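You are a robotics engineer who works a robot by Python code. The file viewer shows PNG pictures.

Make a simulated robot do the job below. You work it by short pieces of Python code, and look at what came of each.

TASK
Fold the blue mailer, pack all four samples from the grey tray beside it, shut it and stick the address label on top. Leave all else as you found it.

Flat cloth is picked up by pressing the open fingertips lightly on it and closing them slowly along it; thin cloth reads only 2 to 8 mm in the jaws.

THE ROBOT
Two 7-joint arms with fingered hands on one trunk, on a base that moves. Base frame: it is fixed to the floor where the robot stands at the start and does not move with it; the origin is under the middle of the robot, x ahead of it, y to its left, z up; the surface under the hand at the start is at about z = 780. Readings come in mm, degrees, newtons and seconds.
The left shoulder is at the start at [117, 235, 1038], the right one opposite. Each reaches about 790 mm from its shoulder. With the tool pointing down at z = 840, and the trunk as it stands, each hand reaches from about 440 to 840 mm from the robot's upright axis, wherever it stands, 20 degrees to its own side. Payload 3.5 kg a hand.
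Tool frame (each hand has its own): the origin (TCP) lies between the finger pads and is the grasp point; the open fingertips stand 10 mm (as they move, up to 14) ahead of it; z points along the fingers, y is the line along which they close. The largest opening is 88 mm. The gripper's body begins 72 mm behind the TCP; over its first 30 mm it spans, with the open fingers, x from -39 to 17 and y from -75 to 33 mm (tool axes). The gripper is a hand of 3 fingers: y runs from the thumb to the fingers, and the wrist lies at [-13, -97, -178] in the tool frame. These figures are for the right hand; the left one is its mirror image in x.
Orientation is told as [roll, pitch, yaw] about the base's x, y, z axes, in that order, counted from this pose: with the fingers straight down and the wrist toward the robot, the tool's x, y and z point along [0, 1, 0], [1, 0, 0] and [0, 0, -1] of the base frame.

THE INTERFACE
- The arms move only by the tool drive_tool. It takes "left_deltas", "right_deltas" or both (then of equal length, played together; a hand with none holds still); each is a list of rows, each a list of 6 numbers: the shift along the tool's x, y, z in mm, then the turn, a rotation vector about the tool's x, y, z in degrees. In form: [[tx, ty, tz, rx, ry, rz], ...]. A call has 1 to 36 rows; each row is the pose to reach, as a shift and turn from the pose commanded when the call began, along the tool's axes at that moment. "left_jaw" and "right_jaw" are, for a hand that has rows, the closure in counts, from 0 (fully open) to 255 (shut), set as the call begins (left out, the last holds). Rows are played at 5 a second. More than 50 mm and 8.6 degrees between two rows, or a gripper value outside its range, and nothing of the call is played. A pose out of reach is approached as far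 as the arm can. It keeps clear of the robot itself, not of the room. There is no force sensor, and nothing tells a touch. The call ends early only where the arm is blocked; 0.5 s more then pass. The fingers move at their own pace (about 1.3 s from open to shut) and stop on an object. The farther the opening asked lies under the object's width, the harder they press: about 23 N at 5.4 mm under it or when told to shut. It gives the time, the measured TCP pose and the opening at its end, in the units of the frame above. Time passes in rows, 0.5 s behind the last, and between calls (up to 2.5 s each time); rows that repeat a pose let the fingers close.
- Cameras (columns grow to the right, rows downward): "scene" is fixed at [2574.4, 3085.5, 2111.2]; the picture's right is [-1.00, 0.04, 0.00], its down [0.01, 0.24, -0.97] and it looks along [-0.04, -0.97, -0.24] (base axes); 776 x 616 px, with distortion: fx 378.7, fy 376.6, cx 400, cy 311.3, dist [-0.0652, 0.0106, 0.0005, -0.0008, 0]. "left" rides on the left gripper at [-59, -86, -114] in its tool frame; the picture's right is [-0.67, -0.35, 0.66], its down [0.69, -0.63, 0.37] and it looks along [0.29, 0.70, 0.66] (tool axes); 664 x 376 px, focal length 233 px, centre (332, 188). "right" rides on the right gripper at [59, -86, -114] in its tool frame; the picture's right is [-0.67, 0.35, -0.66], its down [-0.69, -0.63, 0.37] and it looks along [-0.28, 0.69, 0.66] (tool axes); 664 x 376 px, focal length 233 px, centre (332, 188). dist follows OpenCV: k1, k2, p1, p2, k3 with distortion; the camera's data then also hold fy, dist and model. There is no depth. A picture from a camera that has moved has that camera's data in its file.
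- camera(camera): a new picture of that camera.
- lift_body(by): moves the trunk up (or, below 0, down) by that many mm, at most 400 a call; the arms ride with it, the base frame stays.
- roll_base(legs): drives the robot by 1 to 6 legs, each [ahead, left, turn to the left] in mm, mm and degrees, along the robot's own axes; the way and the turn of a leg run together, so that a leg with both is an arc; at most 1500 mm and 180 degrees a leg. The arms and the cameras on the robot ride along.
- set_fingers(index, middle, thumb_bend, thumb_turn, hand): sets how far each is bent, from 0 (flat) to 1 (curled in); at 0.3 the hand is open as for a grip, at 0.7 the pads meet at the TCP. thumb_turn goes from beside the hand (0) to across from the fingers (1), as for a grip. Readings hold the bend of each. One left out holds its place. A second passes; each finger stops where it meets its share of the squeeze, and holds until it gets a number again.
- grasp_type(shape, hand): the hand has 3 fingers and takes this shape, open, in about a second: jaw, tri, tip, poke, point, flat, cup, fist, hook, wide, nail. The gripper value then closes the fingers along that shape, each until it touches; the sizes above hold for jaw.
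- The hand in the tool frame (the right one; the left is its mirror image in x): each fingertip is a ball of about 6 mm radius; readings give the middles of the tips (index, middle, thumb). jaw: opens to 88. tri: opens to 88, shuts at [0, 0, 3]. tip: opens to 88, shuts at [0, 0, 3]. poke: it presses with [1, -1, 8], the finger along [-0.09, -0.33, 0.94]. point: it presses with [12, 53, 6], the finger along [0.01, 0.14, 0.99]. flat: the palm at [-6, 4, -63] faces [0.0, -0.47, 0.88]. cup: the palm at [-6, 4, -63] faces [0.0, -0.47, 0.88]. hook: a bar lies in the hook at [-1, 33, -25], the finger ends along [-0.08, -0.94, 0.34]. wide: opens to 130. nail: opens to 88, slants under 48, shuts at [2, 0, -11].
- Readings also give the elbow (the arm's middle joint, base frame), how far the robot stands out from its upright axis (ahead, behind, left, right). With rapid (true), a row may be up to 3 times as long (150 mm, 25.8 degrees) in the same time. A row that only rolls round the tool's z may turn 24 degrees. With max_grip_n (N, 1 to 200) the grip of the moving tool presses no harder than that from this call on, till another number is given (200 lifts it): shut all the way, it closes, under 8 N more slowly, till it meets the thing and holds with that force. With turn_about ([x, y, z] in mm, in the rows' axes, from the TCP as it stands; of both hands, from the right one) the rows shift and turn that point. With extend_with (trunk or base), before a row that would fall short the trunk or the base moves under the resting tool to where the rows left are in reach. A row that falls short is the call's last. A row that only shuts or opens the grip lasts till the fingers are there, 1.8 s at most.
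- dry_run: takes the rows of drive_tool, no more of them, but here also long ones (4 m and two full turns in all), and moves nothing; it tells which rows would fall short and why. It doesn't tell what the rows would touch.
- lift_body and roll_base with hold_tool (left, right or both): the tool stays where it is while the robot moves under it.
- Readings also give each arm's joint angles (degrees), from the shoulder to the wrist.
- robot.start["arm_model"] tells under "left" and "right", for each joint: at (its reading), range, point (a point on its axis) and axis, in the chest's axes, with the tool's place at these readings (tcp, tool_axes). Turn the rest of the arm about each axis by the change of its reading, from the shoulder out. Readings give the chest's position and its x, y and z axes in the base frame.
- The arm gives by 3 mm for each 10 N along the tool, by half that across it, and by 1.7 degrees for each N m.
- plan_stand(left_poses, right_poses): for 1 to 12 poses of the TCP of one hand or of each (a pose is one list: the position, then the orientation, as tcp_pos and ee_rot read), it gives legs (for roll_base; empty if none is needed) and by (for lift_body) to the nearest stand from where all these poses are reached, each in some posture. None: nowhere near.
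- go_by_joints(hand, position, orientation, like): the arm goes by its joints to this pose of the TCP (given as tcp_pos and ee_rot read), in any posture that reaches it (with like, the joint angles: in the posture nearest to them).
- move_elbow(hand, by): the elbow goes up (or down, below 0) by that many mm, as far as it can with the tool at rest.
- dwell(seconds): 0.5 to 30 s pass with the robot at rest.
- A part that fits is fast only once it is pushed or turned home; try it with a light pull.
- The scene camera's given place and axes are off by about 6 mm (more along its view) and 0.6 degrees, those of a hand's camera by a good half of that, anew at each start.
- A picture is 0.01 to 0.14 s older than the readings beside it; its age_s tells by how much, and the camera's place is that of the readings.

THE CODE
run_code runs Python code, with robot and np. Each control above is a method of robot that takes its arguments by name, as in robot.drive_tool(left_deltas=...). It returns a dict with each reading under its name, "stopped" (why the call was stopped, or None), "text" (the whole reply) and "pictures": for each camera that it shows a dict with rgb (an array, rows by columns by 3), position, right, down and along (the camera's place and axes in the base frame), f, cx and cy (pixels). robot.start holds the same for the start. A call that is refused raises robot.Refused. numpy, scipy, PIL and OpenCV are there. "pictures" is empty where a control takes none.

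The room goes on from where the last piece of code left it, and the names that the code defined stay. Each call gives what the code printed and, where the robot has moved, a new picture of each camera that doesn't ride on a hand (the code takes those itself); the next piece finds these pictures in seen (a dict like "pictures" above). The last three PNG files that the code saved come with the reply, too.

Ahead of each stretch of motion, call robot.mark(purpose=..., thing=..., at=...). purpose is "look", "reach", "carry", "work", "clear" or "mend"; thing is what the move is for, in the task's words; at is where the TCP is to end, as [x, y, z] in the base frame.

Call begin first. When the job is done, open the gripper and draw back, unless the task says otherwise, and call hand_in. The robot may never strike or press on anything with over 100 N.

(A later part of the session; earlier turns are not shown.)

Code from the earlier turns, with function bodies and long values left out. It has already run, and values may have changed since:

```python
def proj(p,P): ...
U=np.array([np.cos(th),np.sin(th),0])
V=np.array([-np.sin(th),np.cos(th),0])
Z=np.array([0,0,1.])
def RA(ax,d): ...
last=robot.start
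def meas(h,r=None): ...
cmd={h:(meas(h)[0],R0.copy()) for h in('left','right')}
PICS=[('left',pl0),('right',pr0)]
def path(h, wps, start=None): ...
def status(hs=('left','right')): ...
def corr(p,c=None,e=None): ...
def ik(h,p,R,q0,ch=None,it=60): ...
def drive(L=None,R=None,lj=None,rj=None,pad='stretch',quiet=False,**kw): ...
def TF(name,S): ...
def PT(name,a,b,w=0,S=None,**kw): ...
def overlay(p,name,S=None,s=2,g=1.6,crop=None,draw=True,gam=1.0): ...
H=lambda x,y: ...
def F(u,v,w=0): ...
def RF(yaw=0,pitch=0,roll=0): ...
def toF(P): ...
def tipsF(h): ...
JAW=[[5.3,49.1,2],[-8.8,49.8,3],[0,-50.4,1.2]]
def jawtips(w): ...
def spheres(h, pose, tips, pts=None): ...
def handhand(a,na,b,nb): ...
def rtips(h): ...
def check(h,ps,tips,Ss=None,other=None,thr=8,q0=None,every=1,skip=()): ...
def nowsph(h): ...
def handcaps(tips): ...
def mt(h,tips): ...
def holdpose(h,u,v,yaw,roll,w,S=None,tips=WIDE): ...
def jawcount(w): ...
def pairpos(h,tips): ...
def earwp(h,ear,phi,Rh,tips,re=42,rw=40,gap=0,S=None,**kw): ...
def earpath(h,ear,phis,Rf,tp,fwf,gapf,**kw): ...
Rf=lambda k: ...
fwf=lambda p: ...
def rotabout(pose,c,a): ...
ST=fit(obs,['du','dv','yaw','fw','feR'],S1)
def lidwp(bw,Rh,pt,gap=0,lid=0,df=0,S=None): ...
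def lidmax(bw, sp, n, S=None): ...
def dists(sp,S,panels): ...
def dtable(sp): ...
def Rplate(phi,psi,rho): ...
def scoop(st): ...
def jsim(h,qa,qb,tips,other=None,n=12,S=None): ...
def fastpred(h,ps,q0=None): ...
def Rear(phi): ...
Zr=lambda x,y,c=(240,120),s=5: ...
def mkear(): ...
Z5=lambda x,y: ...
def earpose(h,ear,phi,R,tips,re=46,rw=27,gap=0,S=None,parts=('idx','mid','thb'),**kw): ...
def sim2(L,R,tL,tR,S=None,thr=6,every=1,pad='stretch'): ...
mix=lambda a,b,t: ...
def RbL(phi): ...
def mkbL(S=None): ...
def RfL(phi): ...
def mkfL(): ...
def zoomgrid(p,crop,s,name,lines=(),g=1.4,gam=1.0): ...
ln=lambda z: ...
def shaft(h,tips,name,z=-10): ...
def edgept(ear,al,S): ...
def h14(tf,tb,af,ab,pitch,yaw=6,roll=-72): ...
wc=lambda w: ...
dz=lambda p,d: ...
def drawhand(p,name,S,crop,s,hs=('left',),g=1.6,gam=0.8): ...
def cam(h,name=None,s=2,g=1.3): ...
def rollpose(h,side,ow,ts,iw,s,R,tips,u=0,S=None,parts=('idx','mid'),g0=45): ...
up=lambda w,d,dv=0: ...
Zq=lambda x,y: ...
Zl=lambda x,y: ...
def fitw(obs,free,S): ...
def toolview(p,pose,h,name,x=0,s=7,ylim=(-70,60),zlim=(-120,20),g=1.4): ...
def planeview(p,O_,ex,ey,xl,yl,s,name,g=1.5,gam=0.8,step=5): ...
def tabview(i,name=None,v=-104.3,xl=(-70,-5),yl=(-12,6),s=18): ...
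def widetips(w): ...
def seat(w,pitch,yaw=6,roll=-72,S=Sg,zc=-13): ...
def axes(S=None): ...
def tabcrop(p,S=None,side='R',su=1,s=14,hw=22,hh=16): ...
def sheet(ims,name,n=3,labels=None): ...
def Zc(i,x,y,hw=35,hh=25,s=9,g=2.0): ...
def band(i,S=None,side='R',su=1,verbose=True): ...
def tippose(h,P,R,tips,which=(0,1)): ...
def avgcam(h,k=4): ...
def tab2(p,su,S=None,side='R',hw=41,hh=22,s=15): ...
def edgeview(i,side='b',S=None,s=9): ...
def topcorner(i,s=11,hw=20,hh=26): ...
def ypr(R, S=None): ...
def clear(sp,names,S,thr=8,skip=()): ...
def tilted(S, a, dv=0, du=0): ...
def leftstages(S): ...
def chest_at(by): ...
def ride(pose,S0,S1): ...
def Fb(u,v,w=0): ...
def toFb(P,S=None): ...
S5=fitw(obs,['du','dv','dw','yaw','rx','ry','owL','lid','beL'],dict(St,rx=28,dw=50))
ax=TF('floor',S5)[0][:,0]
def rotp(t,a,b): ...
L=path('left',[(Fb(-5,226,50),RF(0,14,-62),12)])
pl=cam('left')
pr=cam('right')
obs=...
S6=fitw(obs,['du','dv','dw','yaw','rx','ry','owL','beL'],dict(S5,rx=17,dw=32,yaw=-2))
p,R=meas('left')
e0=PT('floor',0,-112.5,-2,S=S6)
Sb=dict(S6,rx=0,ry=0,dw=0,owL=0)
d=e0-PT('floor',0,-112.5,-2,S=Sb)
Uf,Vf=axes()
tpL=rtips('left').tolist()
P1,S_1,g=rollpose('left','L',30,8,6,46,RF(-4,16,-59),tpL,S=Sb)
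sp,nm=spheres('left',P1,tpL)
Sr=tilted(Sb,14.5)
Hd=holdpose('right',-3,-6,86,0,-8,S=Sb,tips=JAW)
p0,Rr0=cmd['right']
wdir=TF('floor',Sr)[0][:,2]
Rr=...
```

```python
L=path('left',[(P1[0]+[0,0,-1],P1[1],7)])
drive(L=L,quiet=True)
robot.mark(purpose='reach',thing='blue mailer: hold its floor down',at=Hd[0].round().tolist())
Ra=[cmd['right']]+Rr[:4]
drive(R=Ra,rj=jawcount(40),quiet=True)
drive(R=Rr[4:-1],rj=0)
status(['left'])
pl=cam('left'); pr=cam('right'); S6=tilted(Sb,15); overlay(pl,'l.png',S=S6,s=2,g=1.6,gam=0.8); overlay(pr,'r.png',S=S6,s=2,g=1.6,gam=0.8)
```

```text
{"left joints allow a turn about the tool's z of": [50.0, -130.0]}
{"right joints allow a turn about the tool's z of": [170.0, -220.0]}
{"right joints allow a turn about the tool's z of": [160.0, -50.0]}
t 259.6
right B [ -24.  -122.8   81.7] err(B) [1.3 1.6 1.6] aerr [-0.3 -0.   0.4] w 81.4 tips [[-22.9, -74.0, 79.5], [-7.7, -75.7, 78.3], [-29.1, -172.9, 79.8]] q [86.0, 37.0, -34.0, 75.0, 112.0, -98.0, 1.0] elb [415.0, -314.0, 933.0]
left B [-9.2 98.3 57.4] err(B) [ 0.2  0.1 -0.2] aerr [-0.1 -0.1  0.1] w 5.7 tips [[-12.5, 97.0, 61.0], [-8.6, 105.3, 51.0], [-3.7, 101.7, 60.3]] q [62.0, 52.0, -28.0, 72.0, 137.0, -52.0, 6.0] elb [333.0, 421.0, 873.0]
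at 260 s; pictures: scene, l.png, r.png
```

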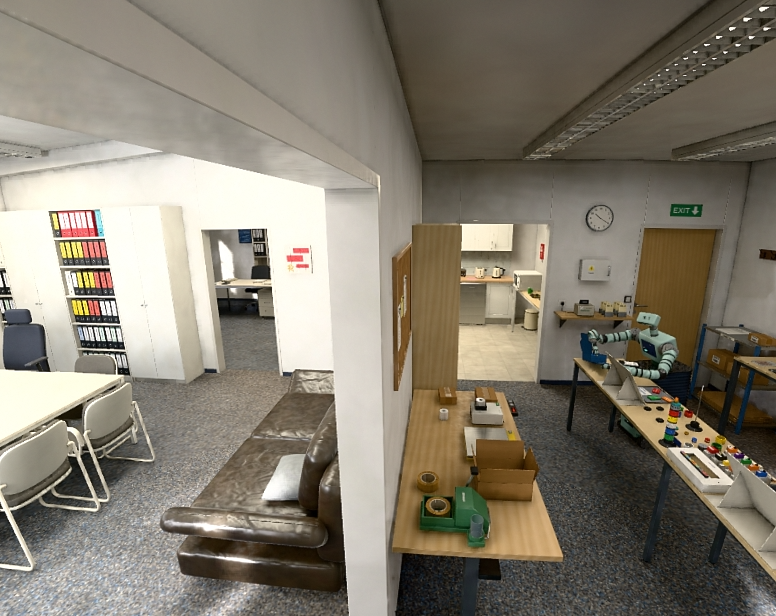

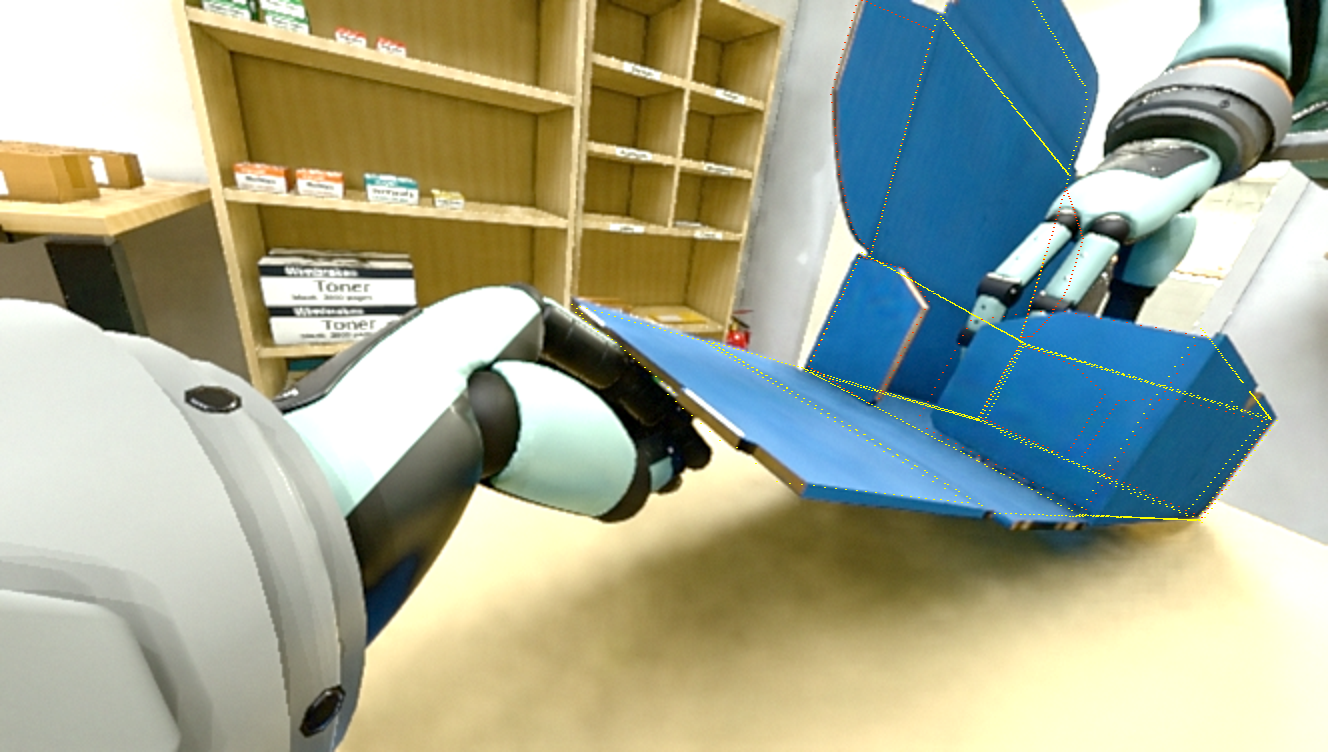

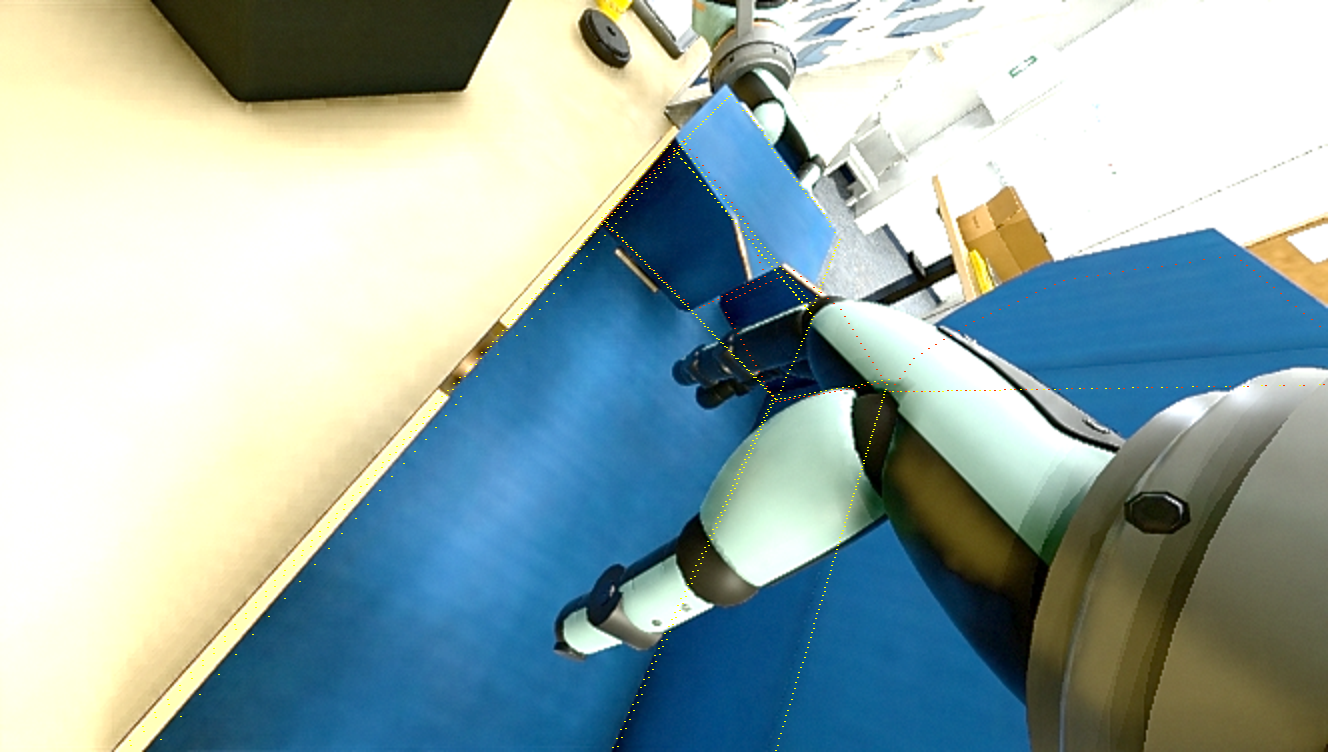

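```python
Hd=holdpose('right',-3,-28,86,0,-8,S=Sb,tips=JAW)
Rr=path('right',[(Hd[0]+[0,0,50],Hd[1],20),(Hd[0],Hd[1],10)])
check('right',Rr[:3],JAW,S6,thr=12)
stL=[(38,13,11,46,(-20,22,-48),18),(47,17,15,45,(-35,27,-36),24),(55,22,19,44,(-50,30,-24),30),(64,25,21,42,(-63,32,-12),36),(72,27,23,40,(-74,32,-3),42),(81,27,23,38,(-82,32,3),42),(89,27,23,37,(-87,32,6),42),(90,37,34,35,(-90,31,8),42),(90,46,44,34,(-90,28,10),42),(90,57,55,34,(-90,19,14),40),(90,68,64,35,(-90,11,18),34),(90,80,70,37,(-90,6,22),27),(90,86,79,40,(-90,4,26),18)]
def mkL(st,S):
    out=[]
    for ow,ts,iw,s,y,op in st:
        tp=widetips(op); P,Ss,g=rollpose('left','L',ow,ts,iw,s,RF(*y),tp,S=dict(S,beL=min(90,max(71,71+(ow-60)*0.65)),feL=90 if ow>85 else 88)); out.append((P,Ss,tp,op))
    return out
LS=mkL(stL,Sb)
q=np.array(last['left_joint angles'],float); qr,_,ptr=ik('right',*Hd,last['right_joint angles']); oth=spheres('right',(Hd[0]+[0,0,8],Hd[1]),JAW,ptr)
for P,Ss,tp,op in LS:
    q,e,pts=ik('left',*P,q); sp,nm=spheres('left',P,tp,pts)
    print(toF(P[0]),q.round(),round(e),'ez',pts[3][2].round(),{k:v for k,v in clear(sp,nm,Ss,8).items() if not k.startswith(('idx-iwL','mid-iwL'))},handhand(sp,nm,*oth),'R-iw',dists(oth[0],Ss,['iwL'])['iwL'].min().round())
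```

```text
0 [83, 37, -33, 75, 111, -97, -1]  ez 921 {} 
1 [80, 38, -32, 77, 111, -96, -2]  ez 911 {'idx-floor': 6.1, 'mid-floor': 5.2} 
2 [79, 38, -32, 77, 110, -95, -3]  ez 905 {'idx-floor': -3.6, 'mid-floor': -4.5} 
[-14.1 208.5  78. ] [ 67.  51. -27.  68. 142. -68.  -2.] 0 ez 889.0 {} (171.4, 'idx', 'mid') R-iw 141.0
[-14.5 191.1  91.5] [ 72.  48. -26.  64. 143. -77. -11.] 0 ez 901.0 {} (155.8, 'idx', 'mid') R-iw 133.0
[-13.3 172.5  98.3] [ 76.  45. -26.  61. 143. -84. -20.] 0 ez 910.0 {} (138.7, 'idx', 'mid') R-iw 126.0
[-11.2 155.2  99.3] [ 77.  42. -25.  61. 142. -87. -29.] 0 ez 910.0 {} (121.7, 'idx', 'mid') R-iw 116.0
[ -8.5 141.   96.8] [ 79.  40. -25.  58. 142. -91. -36.] 0 ez 912.0 {} (106.0, 'idx', 'palm') R-iw 98.0
[ -5.4 125.9  94.7] [ 81.  37. -25.  56. 142. -94. -42.] 0 ez 913.0 {} (90.6, 'idx', 'palm') R-iw 79.0
[ -3.5 112.   91.3] [ 82.  34. -25.  53. 143. -97. -45.] 0 ez 915.0 {} (76.3, 'idx', 'palm') R-iw 61.0
[ -2.3 102.4  80. ] [ 82.  33. -25.  52. 142. -97. -48.] 0 ez 912.0 {'thb-owL': 6.2, 'thb-tsL': 6.5} (63.4, 'mid', 'mid') R-iw 37.0
[-2.4 98.6 69.7] [ 81.  33. -26.  56. 138. -94. -49.] 0 ez 906.0 {'thb-feL': 6.9, 'thb-beL': 7.7, 'thb-owL': 3.2} (53.9, 'mid', 'mid') R-iw 26.0
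[-2.6 97.4 60.2] [ 80.  35. -30.  63. 128. -89. -47.] 0 ez 907.0 {'thb-feL': 5.6, 'thb-beL': 6.9, 'thb-owL': 2.9} (45.7, 'idx', 'idx') R-iw 17.0
[-2.8 97.4 50.9] [ 80.  37. -33.  70. 120. -86. -45.] 0 ez 908.0 {'thb-feL': 3.8, 'thb-beL': 5.3, 'thb-owL': 1.2} (42.9, 'mid', 'mid') R-iw 29.0
[-2.9 99.6 41. ] [ 79.  38. -35.  75. 113. -83. -44.] 0 ez 904.0 {'thb-feL': 3.0, 'thb-beL': 4.7, 'thb-owL': 0.4, 'thb-tsL': 6.9} (41.5, 'idx', 'idx') R-iw 43.0
[ -3.1 102.6  32.5] [ 77.  39. -34.  79. 108. -80. -46.] 0 ez 895.0 {'thb-feL': 1.6, 'thb-beL': 3.5, 'thb-owL': -1.1, 'thb-tsL': 3.1} (42.3, 'mid', 'mid') R-iw 59.0
at 260 s; pictures: none, as the robot has not moved
```

```python
robot.mark(purpose='work',thing='blue mailer: hold its floor down',at=Hd[0].round().tolist())
drive(R=Rr); print(tipsF('right')); status(['left'])
pl=cam('left'); pr=cam('right'); S7=dict(Sb,owL=30,tsL=8,iwL=6); overlay(pl,'l.png',S=S7,s=2,g=1.6,gam=0.8); overlay(pr,'r.png',S=S7,s=2,g=1.6,gam=0.8)
```

```text
{"right joints allow a turn about the tool's z of": [120.0, -60.0]}
t 262.0
right B [ -27.7 -144.3    6.9] err(B) [-1.2  2.2  6.8] aerr [ 0.5 -0.5  0.1] w 80.0 tips [[-26.3, -95.4, 5.4], [-12.2, -96.4, 6.5], [-33.1, -194.5, 4.2]] q [76.0, 37.0, -32.0, 78.0, 106.0, -92.0, -7.0] elb [391.0, -333.0, 885.0]
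[[-5.4, 23.0, 5.4], [8.7, 22.7, 6.5], [-7.1, -76.3, 4.2]]
left B [-11.7  98.   58.8] err(B) [-2.3 -0.1  1.2] aerr [-0.1 -0.2  0.1] w 12.0 tips [[7.6, 89.3, 66.0], [2.3, 99.2, 53.2], [-23.0, 97.7, 54.8]] q [62.0, 52.0, -28.0, 72.0, 137.0, -52.0, 5.0] elb [336.0, 421.0, 874.0]
at 262 s; pictures: scene, l.png, r.png
```

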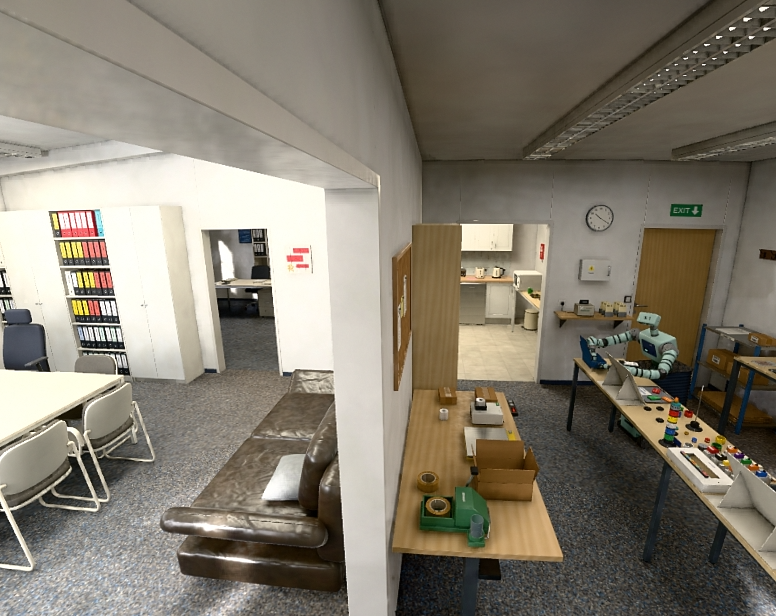

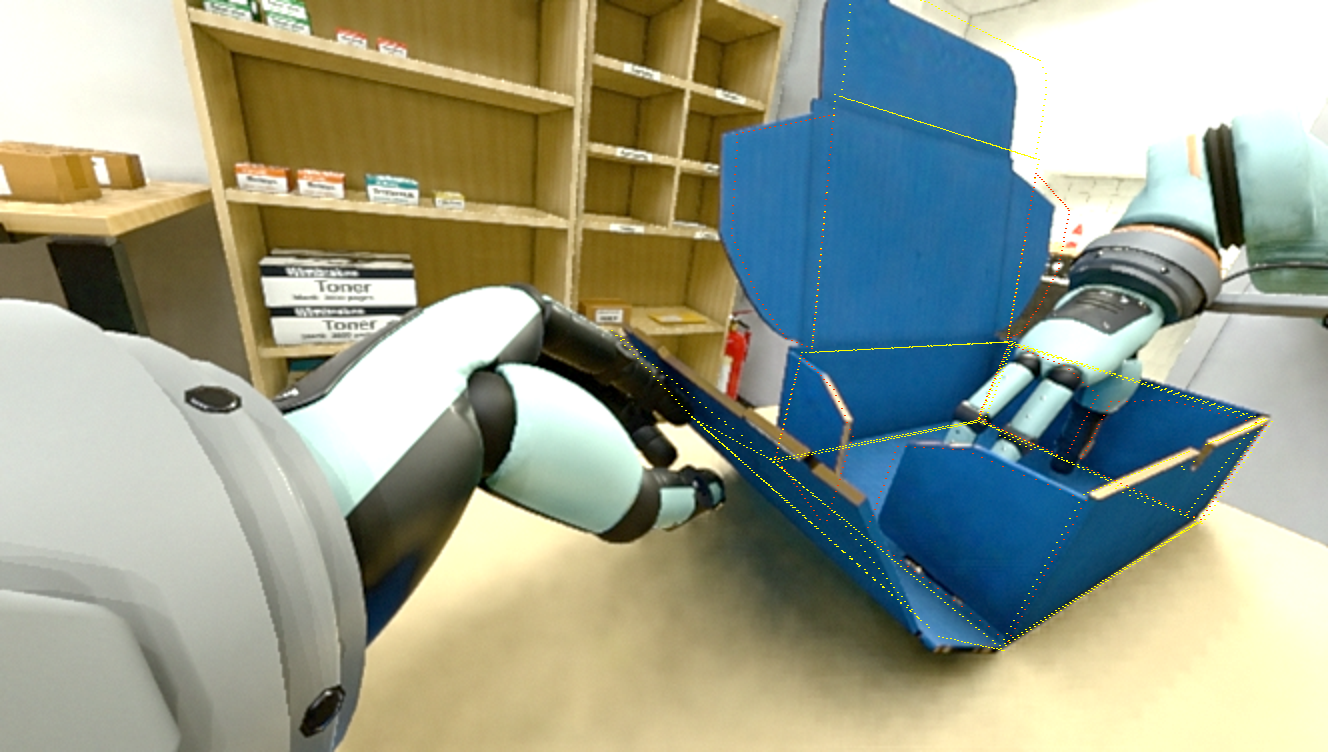

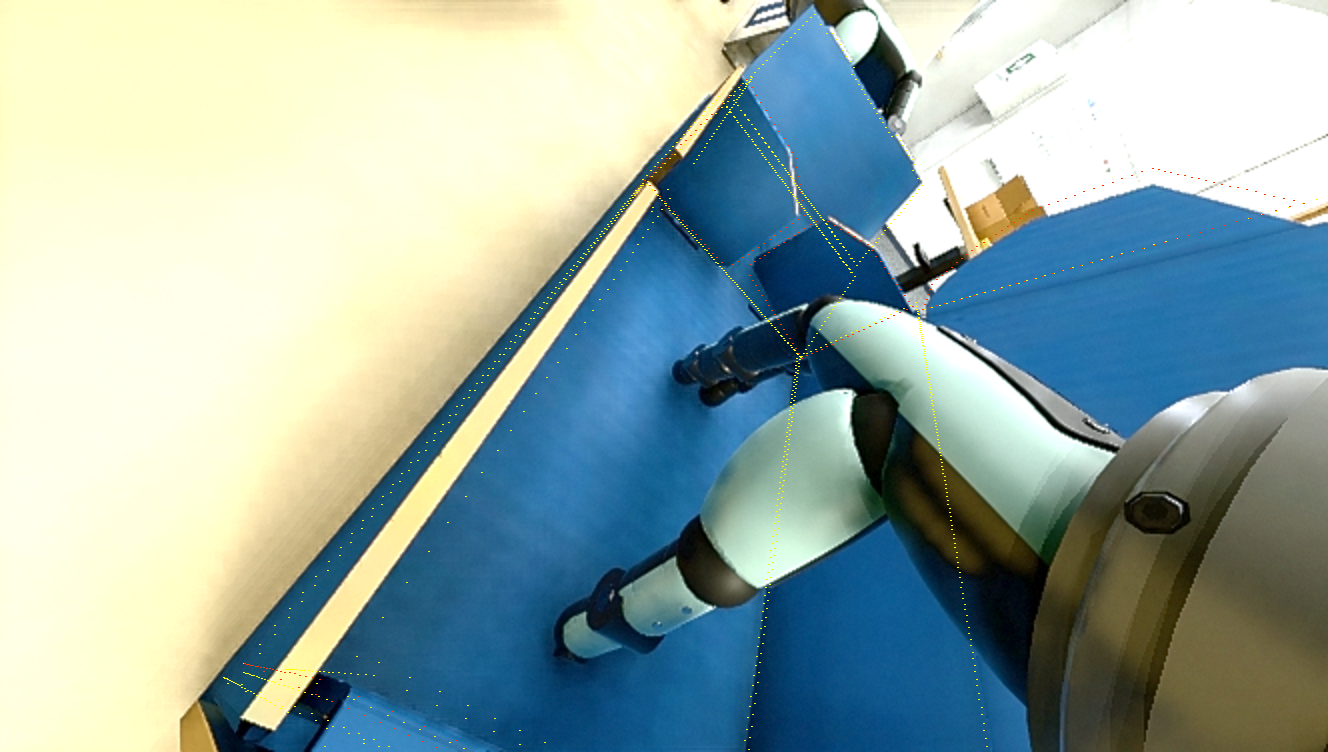

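```python
stL=[(38,12,10,46,(-18,21,-49),34),(47,17,15,45,(-35,27,-36),42),(55,22,19,44,(-50,30,-24),42),(64,25,21,42,(-63,32,-12),42),(72,27,23,40,(-74,32,-3),42),(81,27,23,38,(-82,32,3),42),(89,27,23,37,(-87,32,6),42),(90,37,34,35,(-90,31,8),42),(90,46,44,34,(-90,28,10),42),(90,57,55,34,(-90,19,14),40),(90,68,64,35,(-90,11,18),34),(90,80,70,37,(-90,6,22),27),(90,86,79,40,(-90,4,26),18)]
LS=mkL(stL,Sb)
L=path('left',[(P[0],P[1],20) for P,_,_,_ in LS[:7]]); print(len(L))
robot.mark(purpose='work',thing='blue mailer: fold the left side wall up and over the ears',at=L[-1][0].round().tolist())
drive(L=L,lj=wc(42)); print(tipsF('left')); status(['right'])
pl=cam('left'); pr=cam('right'); S7=LS[6][1]; overlay(pl,'l.png',S=S7,s=2,g=1.6,gam=0.8); overlay(pr,'r.png',S=S7,s=2,g=1.6,gam=0.8)
```

```text
13
{"left joints allow a turn about the tool's z of": [20.0, -200.0]}
t 265.6
left B [-19.9  -5.6  92. ] err(B) [-0.2  1.   0.7] aerr [-0.2 -0.4 -0.4] w 41.2 tips [[-23.9, -29.5, 101.1], [-10.5, -30.1, 104.5], [-18.7, 17.3, 75.5]] q [82.0, 35.0, -25.0, 55.0, 143.0, -96.0, -45.0] elb [406.0, 318.0, 918.0]
[[-6.5, 88.9, 101.1], [6.9, 89.0, 104.5], [-3.6, 135.9, 75.5]]
right B [ -26.8 -145.5    8.3] err(B) [-0.3  0.9  8.2] aerr [ 0.5 -0.7  0.1] w 79.1 tips [[-25.4, -96.7, 6.9], [-11.1, -96.0, 6.4], [-32.2, -195.2, 7.3]] q [76.0, 37.0, -32.0, 78.0, 106.0, -92.0, -7.0] elb [394.0, -332.0, 889.0]
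at 266 s; pictures: scene, l.png, r.png
```

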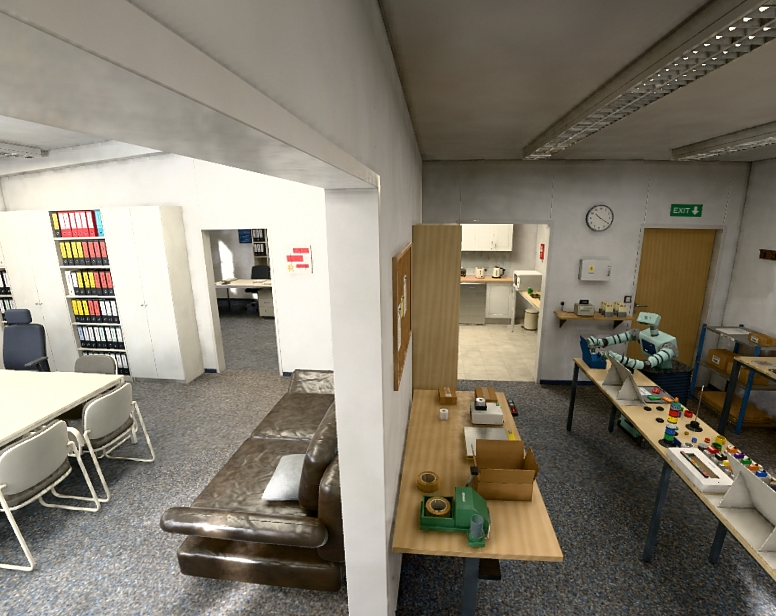

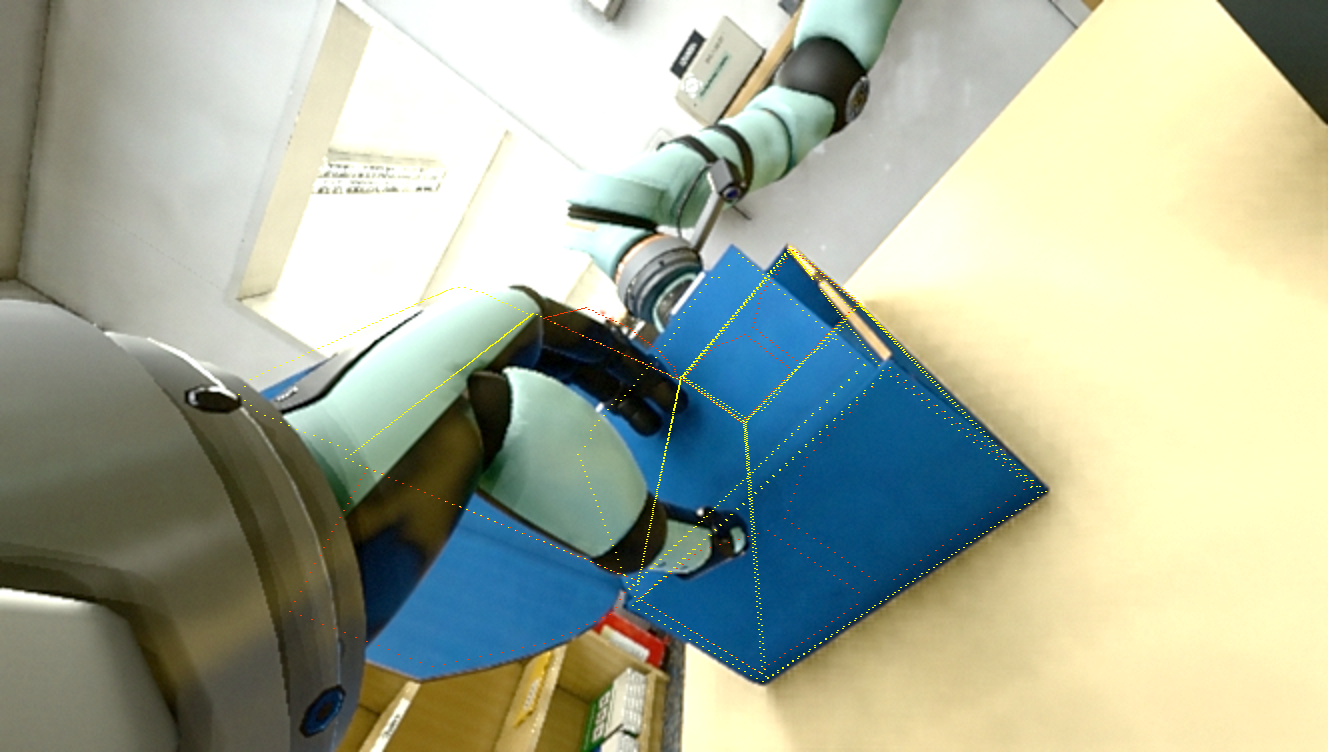

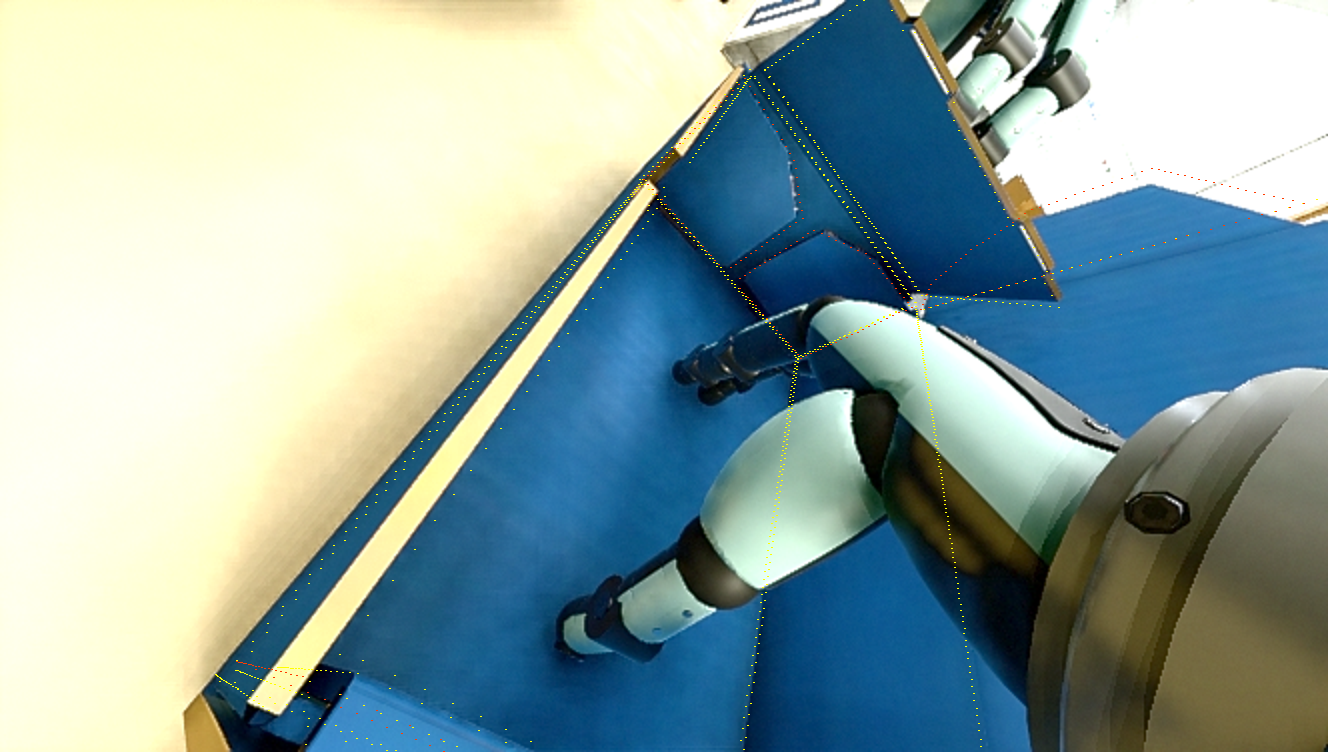

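```python
L=path('left',[(P[0],P[1],9) for P,_,_,_ in LS[7:10]])
drive(L=L,quiet=True)
L=path('left',[(P[0],P[1],6) for P,_,_,_ in LS[10:12]])
drive(L=L,lj=wc(28),max_grip_n=7.9); print(tipsF('left'))
pl=cam('left'); pr=cam('right'); S7=LS[11][1]; overlay(pl,'l.png',S=S7,s=2,g=1.6,gam=0.8); overlay(pr,'r.png',S=S7,s=2,g=1.6,gam=0.8)
```

```text
{"left joints allow a turn about the tool's z of": [50.0, -160.0]}
{"left joints allow a turn about the tool's z of": [190.0, -180.0]}
t 271.1
left B [-19.3 -20.1  44.6] err(B) [ 0.6 -1.1  3.6] aerr [-0.3 -0.4 -0.1] w 31.7 tips [[-24.0, -42.6, 42.5], [-11.1, -41.5, 47.5], [-17.5, 0.0, 41.4]] q [80.0, 38.0, -35.0, 76.0, 113.0, -82.0, -44.0] elb [402.0, 335.0, 905.0]
[[-5.9, 75.8, 42.5], [7.0, 77.6, 47.5], [-1.5, 118.7, 41.4]]
at 272 s; pictures: scene, l.png, r.png
```

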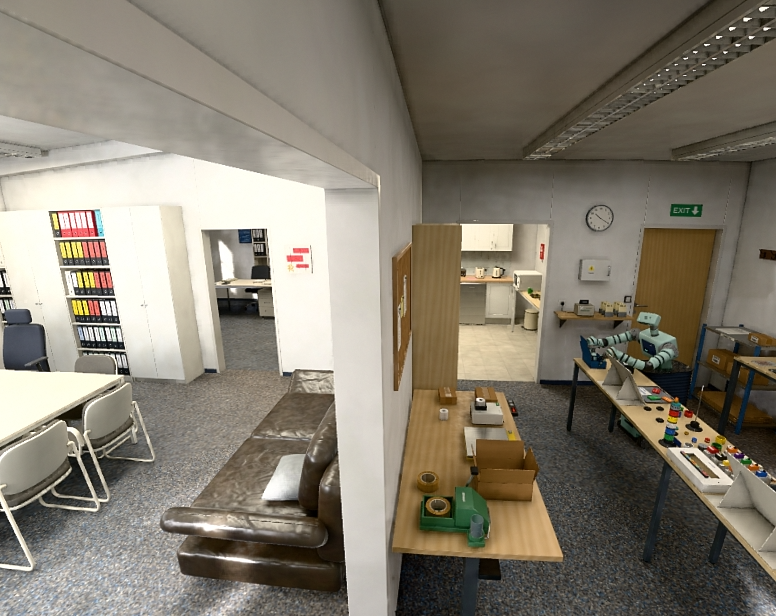

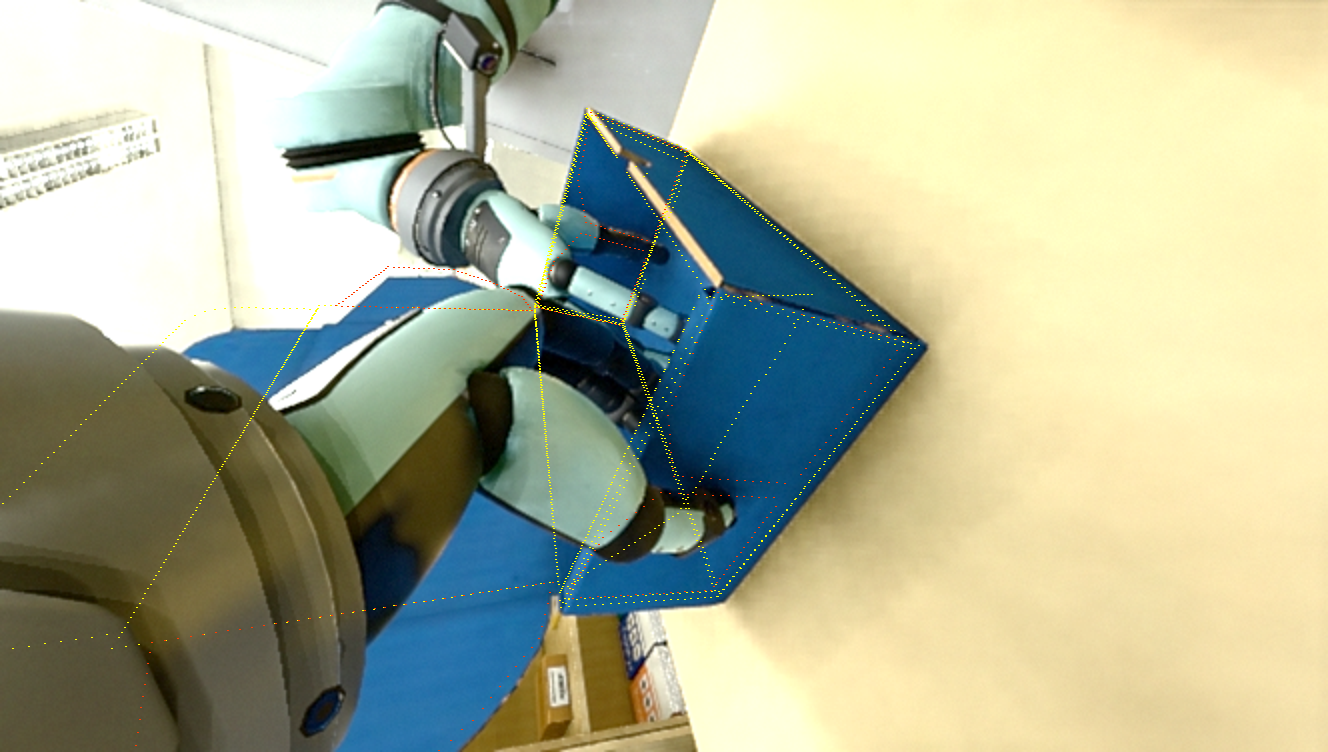

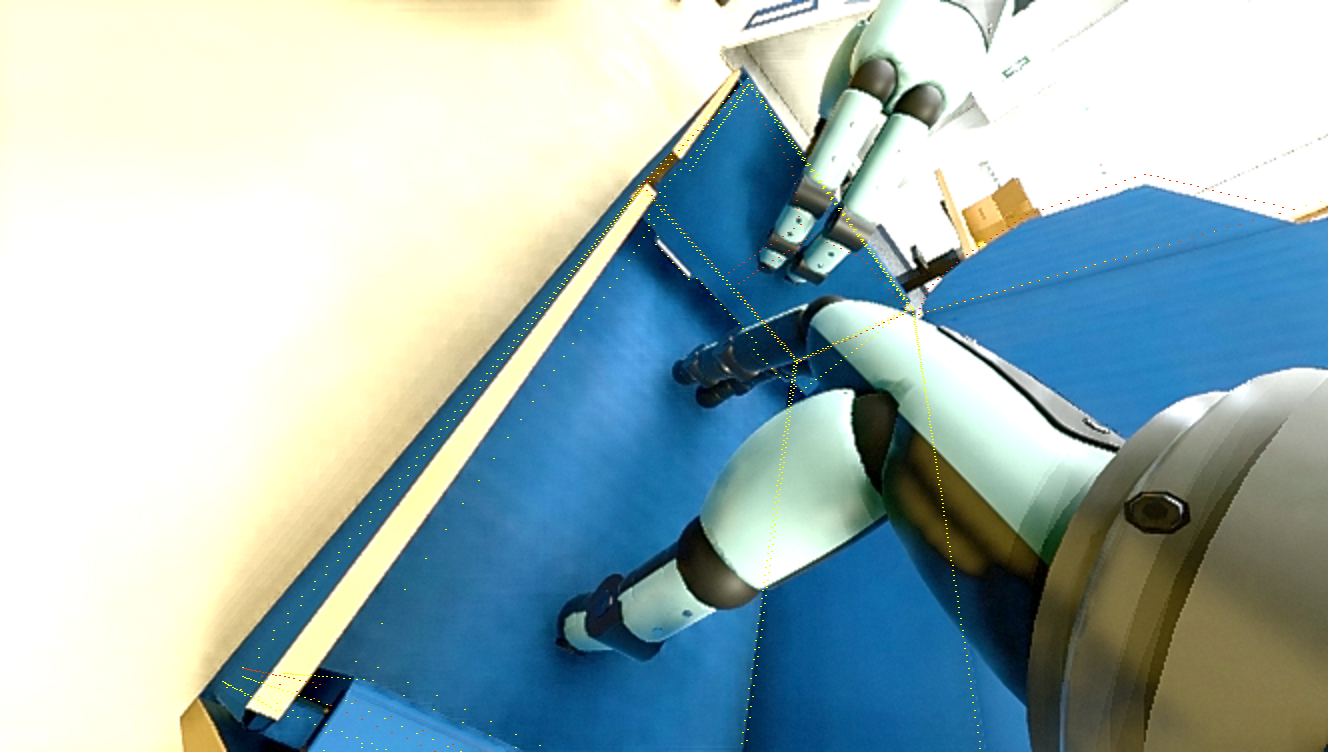

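```python
L=path('left',[(LS[12][0][0]+[0,0,-1],LS[12][0][1],5),(F(-3,108.5,25),RF(-90,3,29),4)])
drive(L=L,lj=255,max_grip_n=14); print(tipsF('left'))
pl=avgcam('left'); pr=avgcam('right'); n=len(PICS); S7=dict(Sb,owL=90,tsL=85,iwL=95,feL=90,beL=90)
overlay(pl,'l.png',S=S7,s=2,g=1.6,gam=0.8,draw=False); overlay(pr,'r.png',S=S7,s=5,g=1.8,gam=0.8,crop=(290,10,510,220),draw=False)
def topcornerL(p,S,s=11,hw=22,hh=26):
    q=corr(p); c=proj(q,PT('floor',-67,111,67,S=S))[0]; x,y=int(round(c[0])),int(round(c[1]))
    print('cam',toF(q['position']),(proj(q,PT('floor',-63,105,67,S=S))[0]-c).round(1),(proj(q,PT('floor',-63,105,70,S=S))[0]-c).round(1))
    return overlay(p,None,draw=False,s=s,g=2.2,gam=0.8,crop=(x-hw,y-hh,x+hw,y+hh))
sheet([topcornerL(pl,S7),tab2(pr,-1,S=S7,side='L',hw=22,hh=26,s=11)],'l2.png',2)
```

```text
{"left joints allow a turn about the tool's z of": [200.0, -150.0]}
t 274.9
left B [-20.9 -11.2  35.2] err(B) [-1.5 -1.1 10.2] aerr [-0.5 -0.7 -0.1] w 22.4 tips [[-24.6, -28.5, 32.6], [-12.3, -27.1, 38.8], [-18.3, -0.5, 35.5]] q [75.0, 40.0, -34.0, 82.0, 105.0, -76.0, -47.0] elb [390.0, 349.0, 891.0]
[[-7.2, 89.9, 32.6], [5.1, 91.9, 38.8], [-2.3, 118.2, 35.5]]
cam [-112.8  198.2  100.4] [-5.   1.2] [-11.2   0.6]
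at 276 s; pictures: scene, l.png, r.png, l2.png
```

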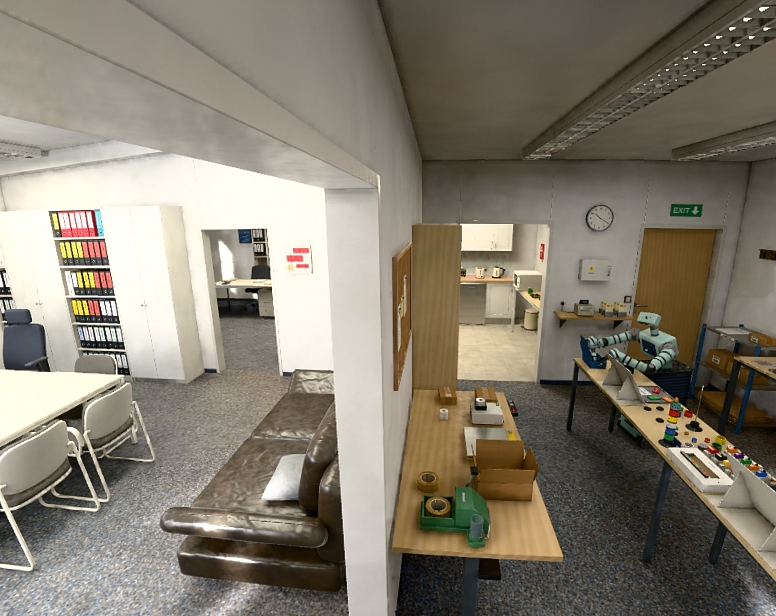

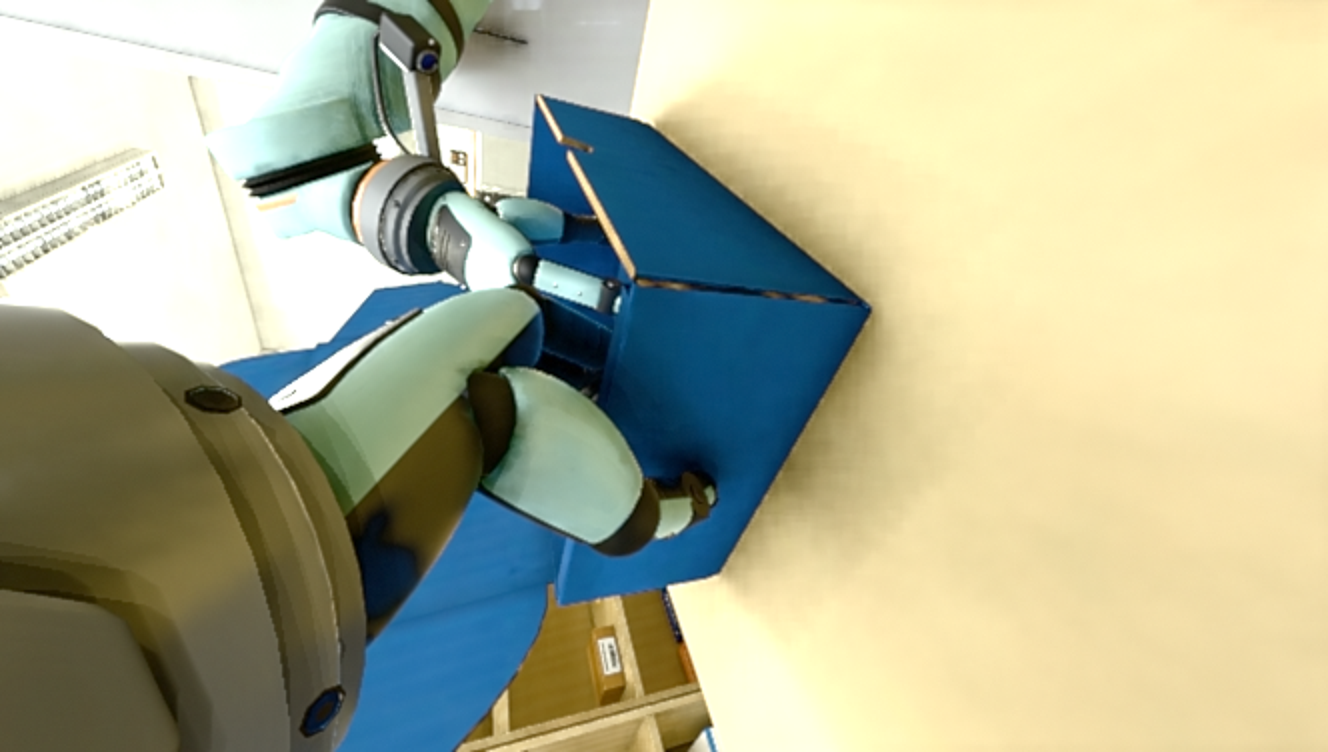

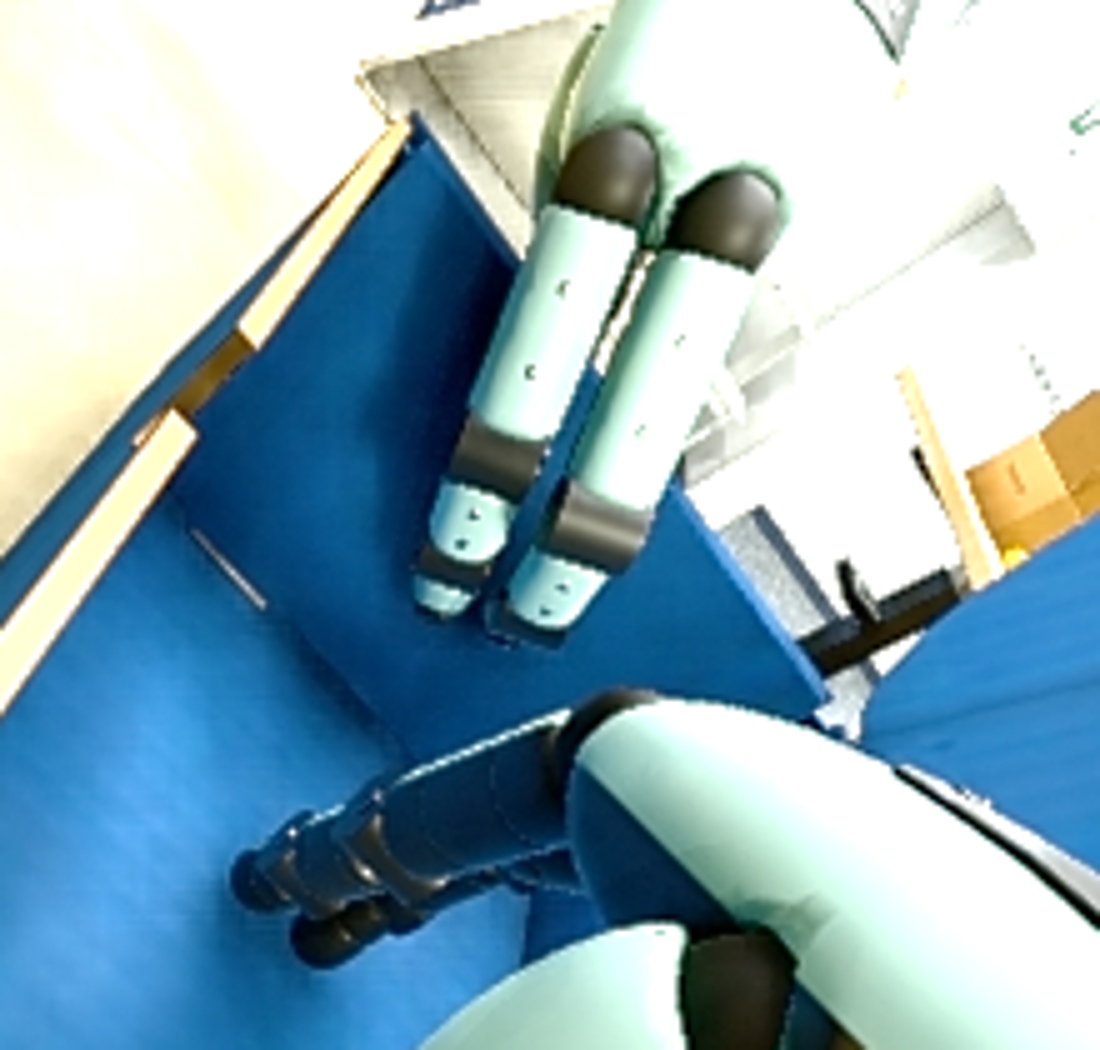

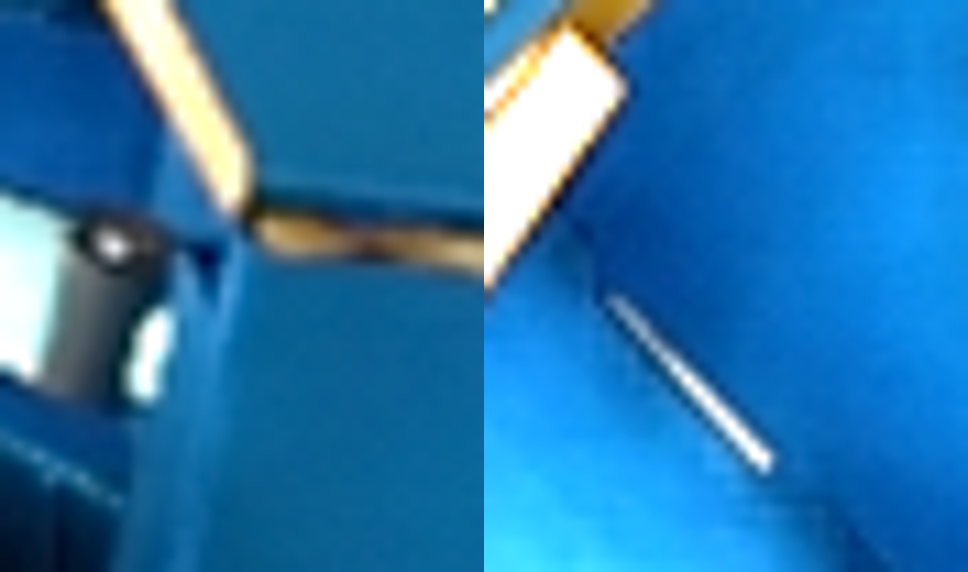

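```python
L=path('left',[(F(-3,108.5,33),RF(-90,3,29),3)]); L+=[L[-1]]
drive(L=L,lj=255,max_grip_n=200); print(tipsF('left'))
pl=avgcam('left'); pr=avgcam('right'); n=len(PICS)
overlay(pl,'l.png',S=S7,s=2,g=1.6,gam=0.8,draw=False); overlay(pr,'r.png',S=S7,s=5,g=1.8,gam=0.8,crop=(290,10,510,220),draw=False)
sheet([topcornerL(pl,S7),tab2(pr,-1,S=S7,side='L',hw=22,hh=26,s=11)],'l2.png',2)
```

```text
{"left joints allow a turn about the tool's z of": [200.0, -150.0]}
t 279.6
left B [-20.6 -10.5  37.4] err(B) [-1.2 -0.3  4.4] aerr [-0.5 -0.4  0.1] w 17.9 tips [[-25.9, -26.0, 33.4], [-12.7, -24.1, 40.3], [-18.4, -0.2, 36.2]] q [75.0, 41.0, -34.0, 83.0, 105.0, -77.0, -46.0] elb [389.0, 352.0, 892.0]
[[-8.6, 92.3, 33.4], [4.5, 94.9, 40.3], [-2.5, 118.4, 36.2]]
cam [-111.3  200.2  102.4] [-5.2  1.4] [-11.3   0.8]
at 281 s; pictures: scene, l.png, r.png, l2.png
```

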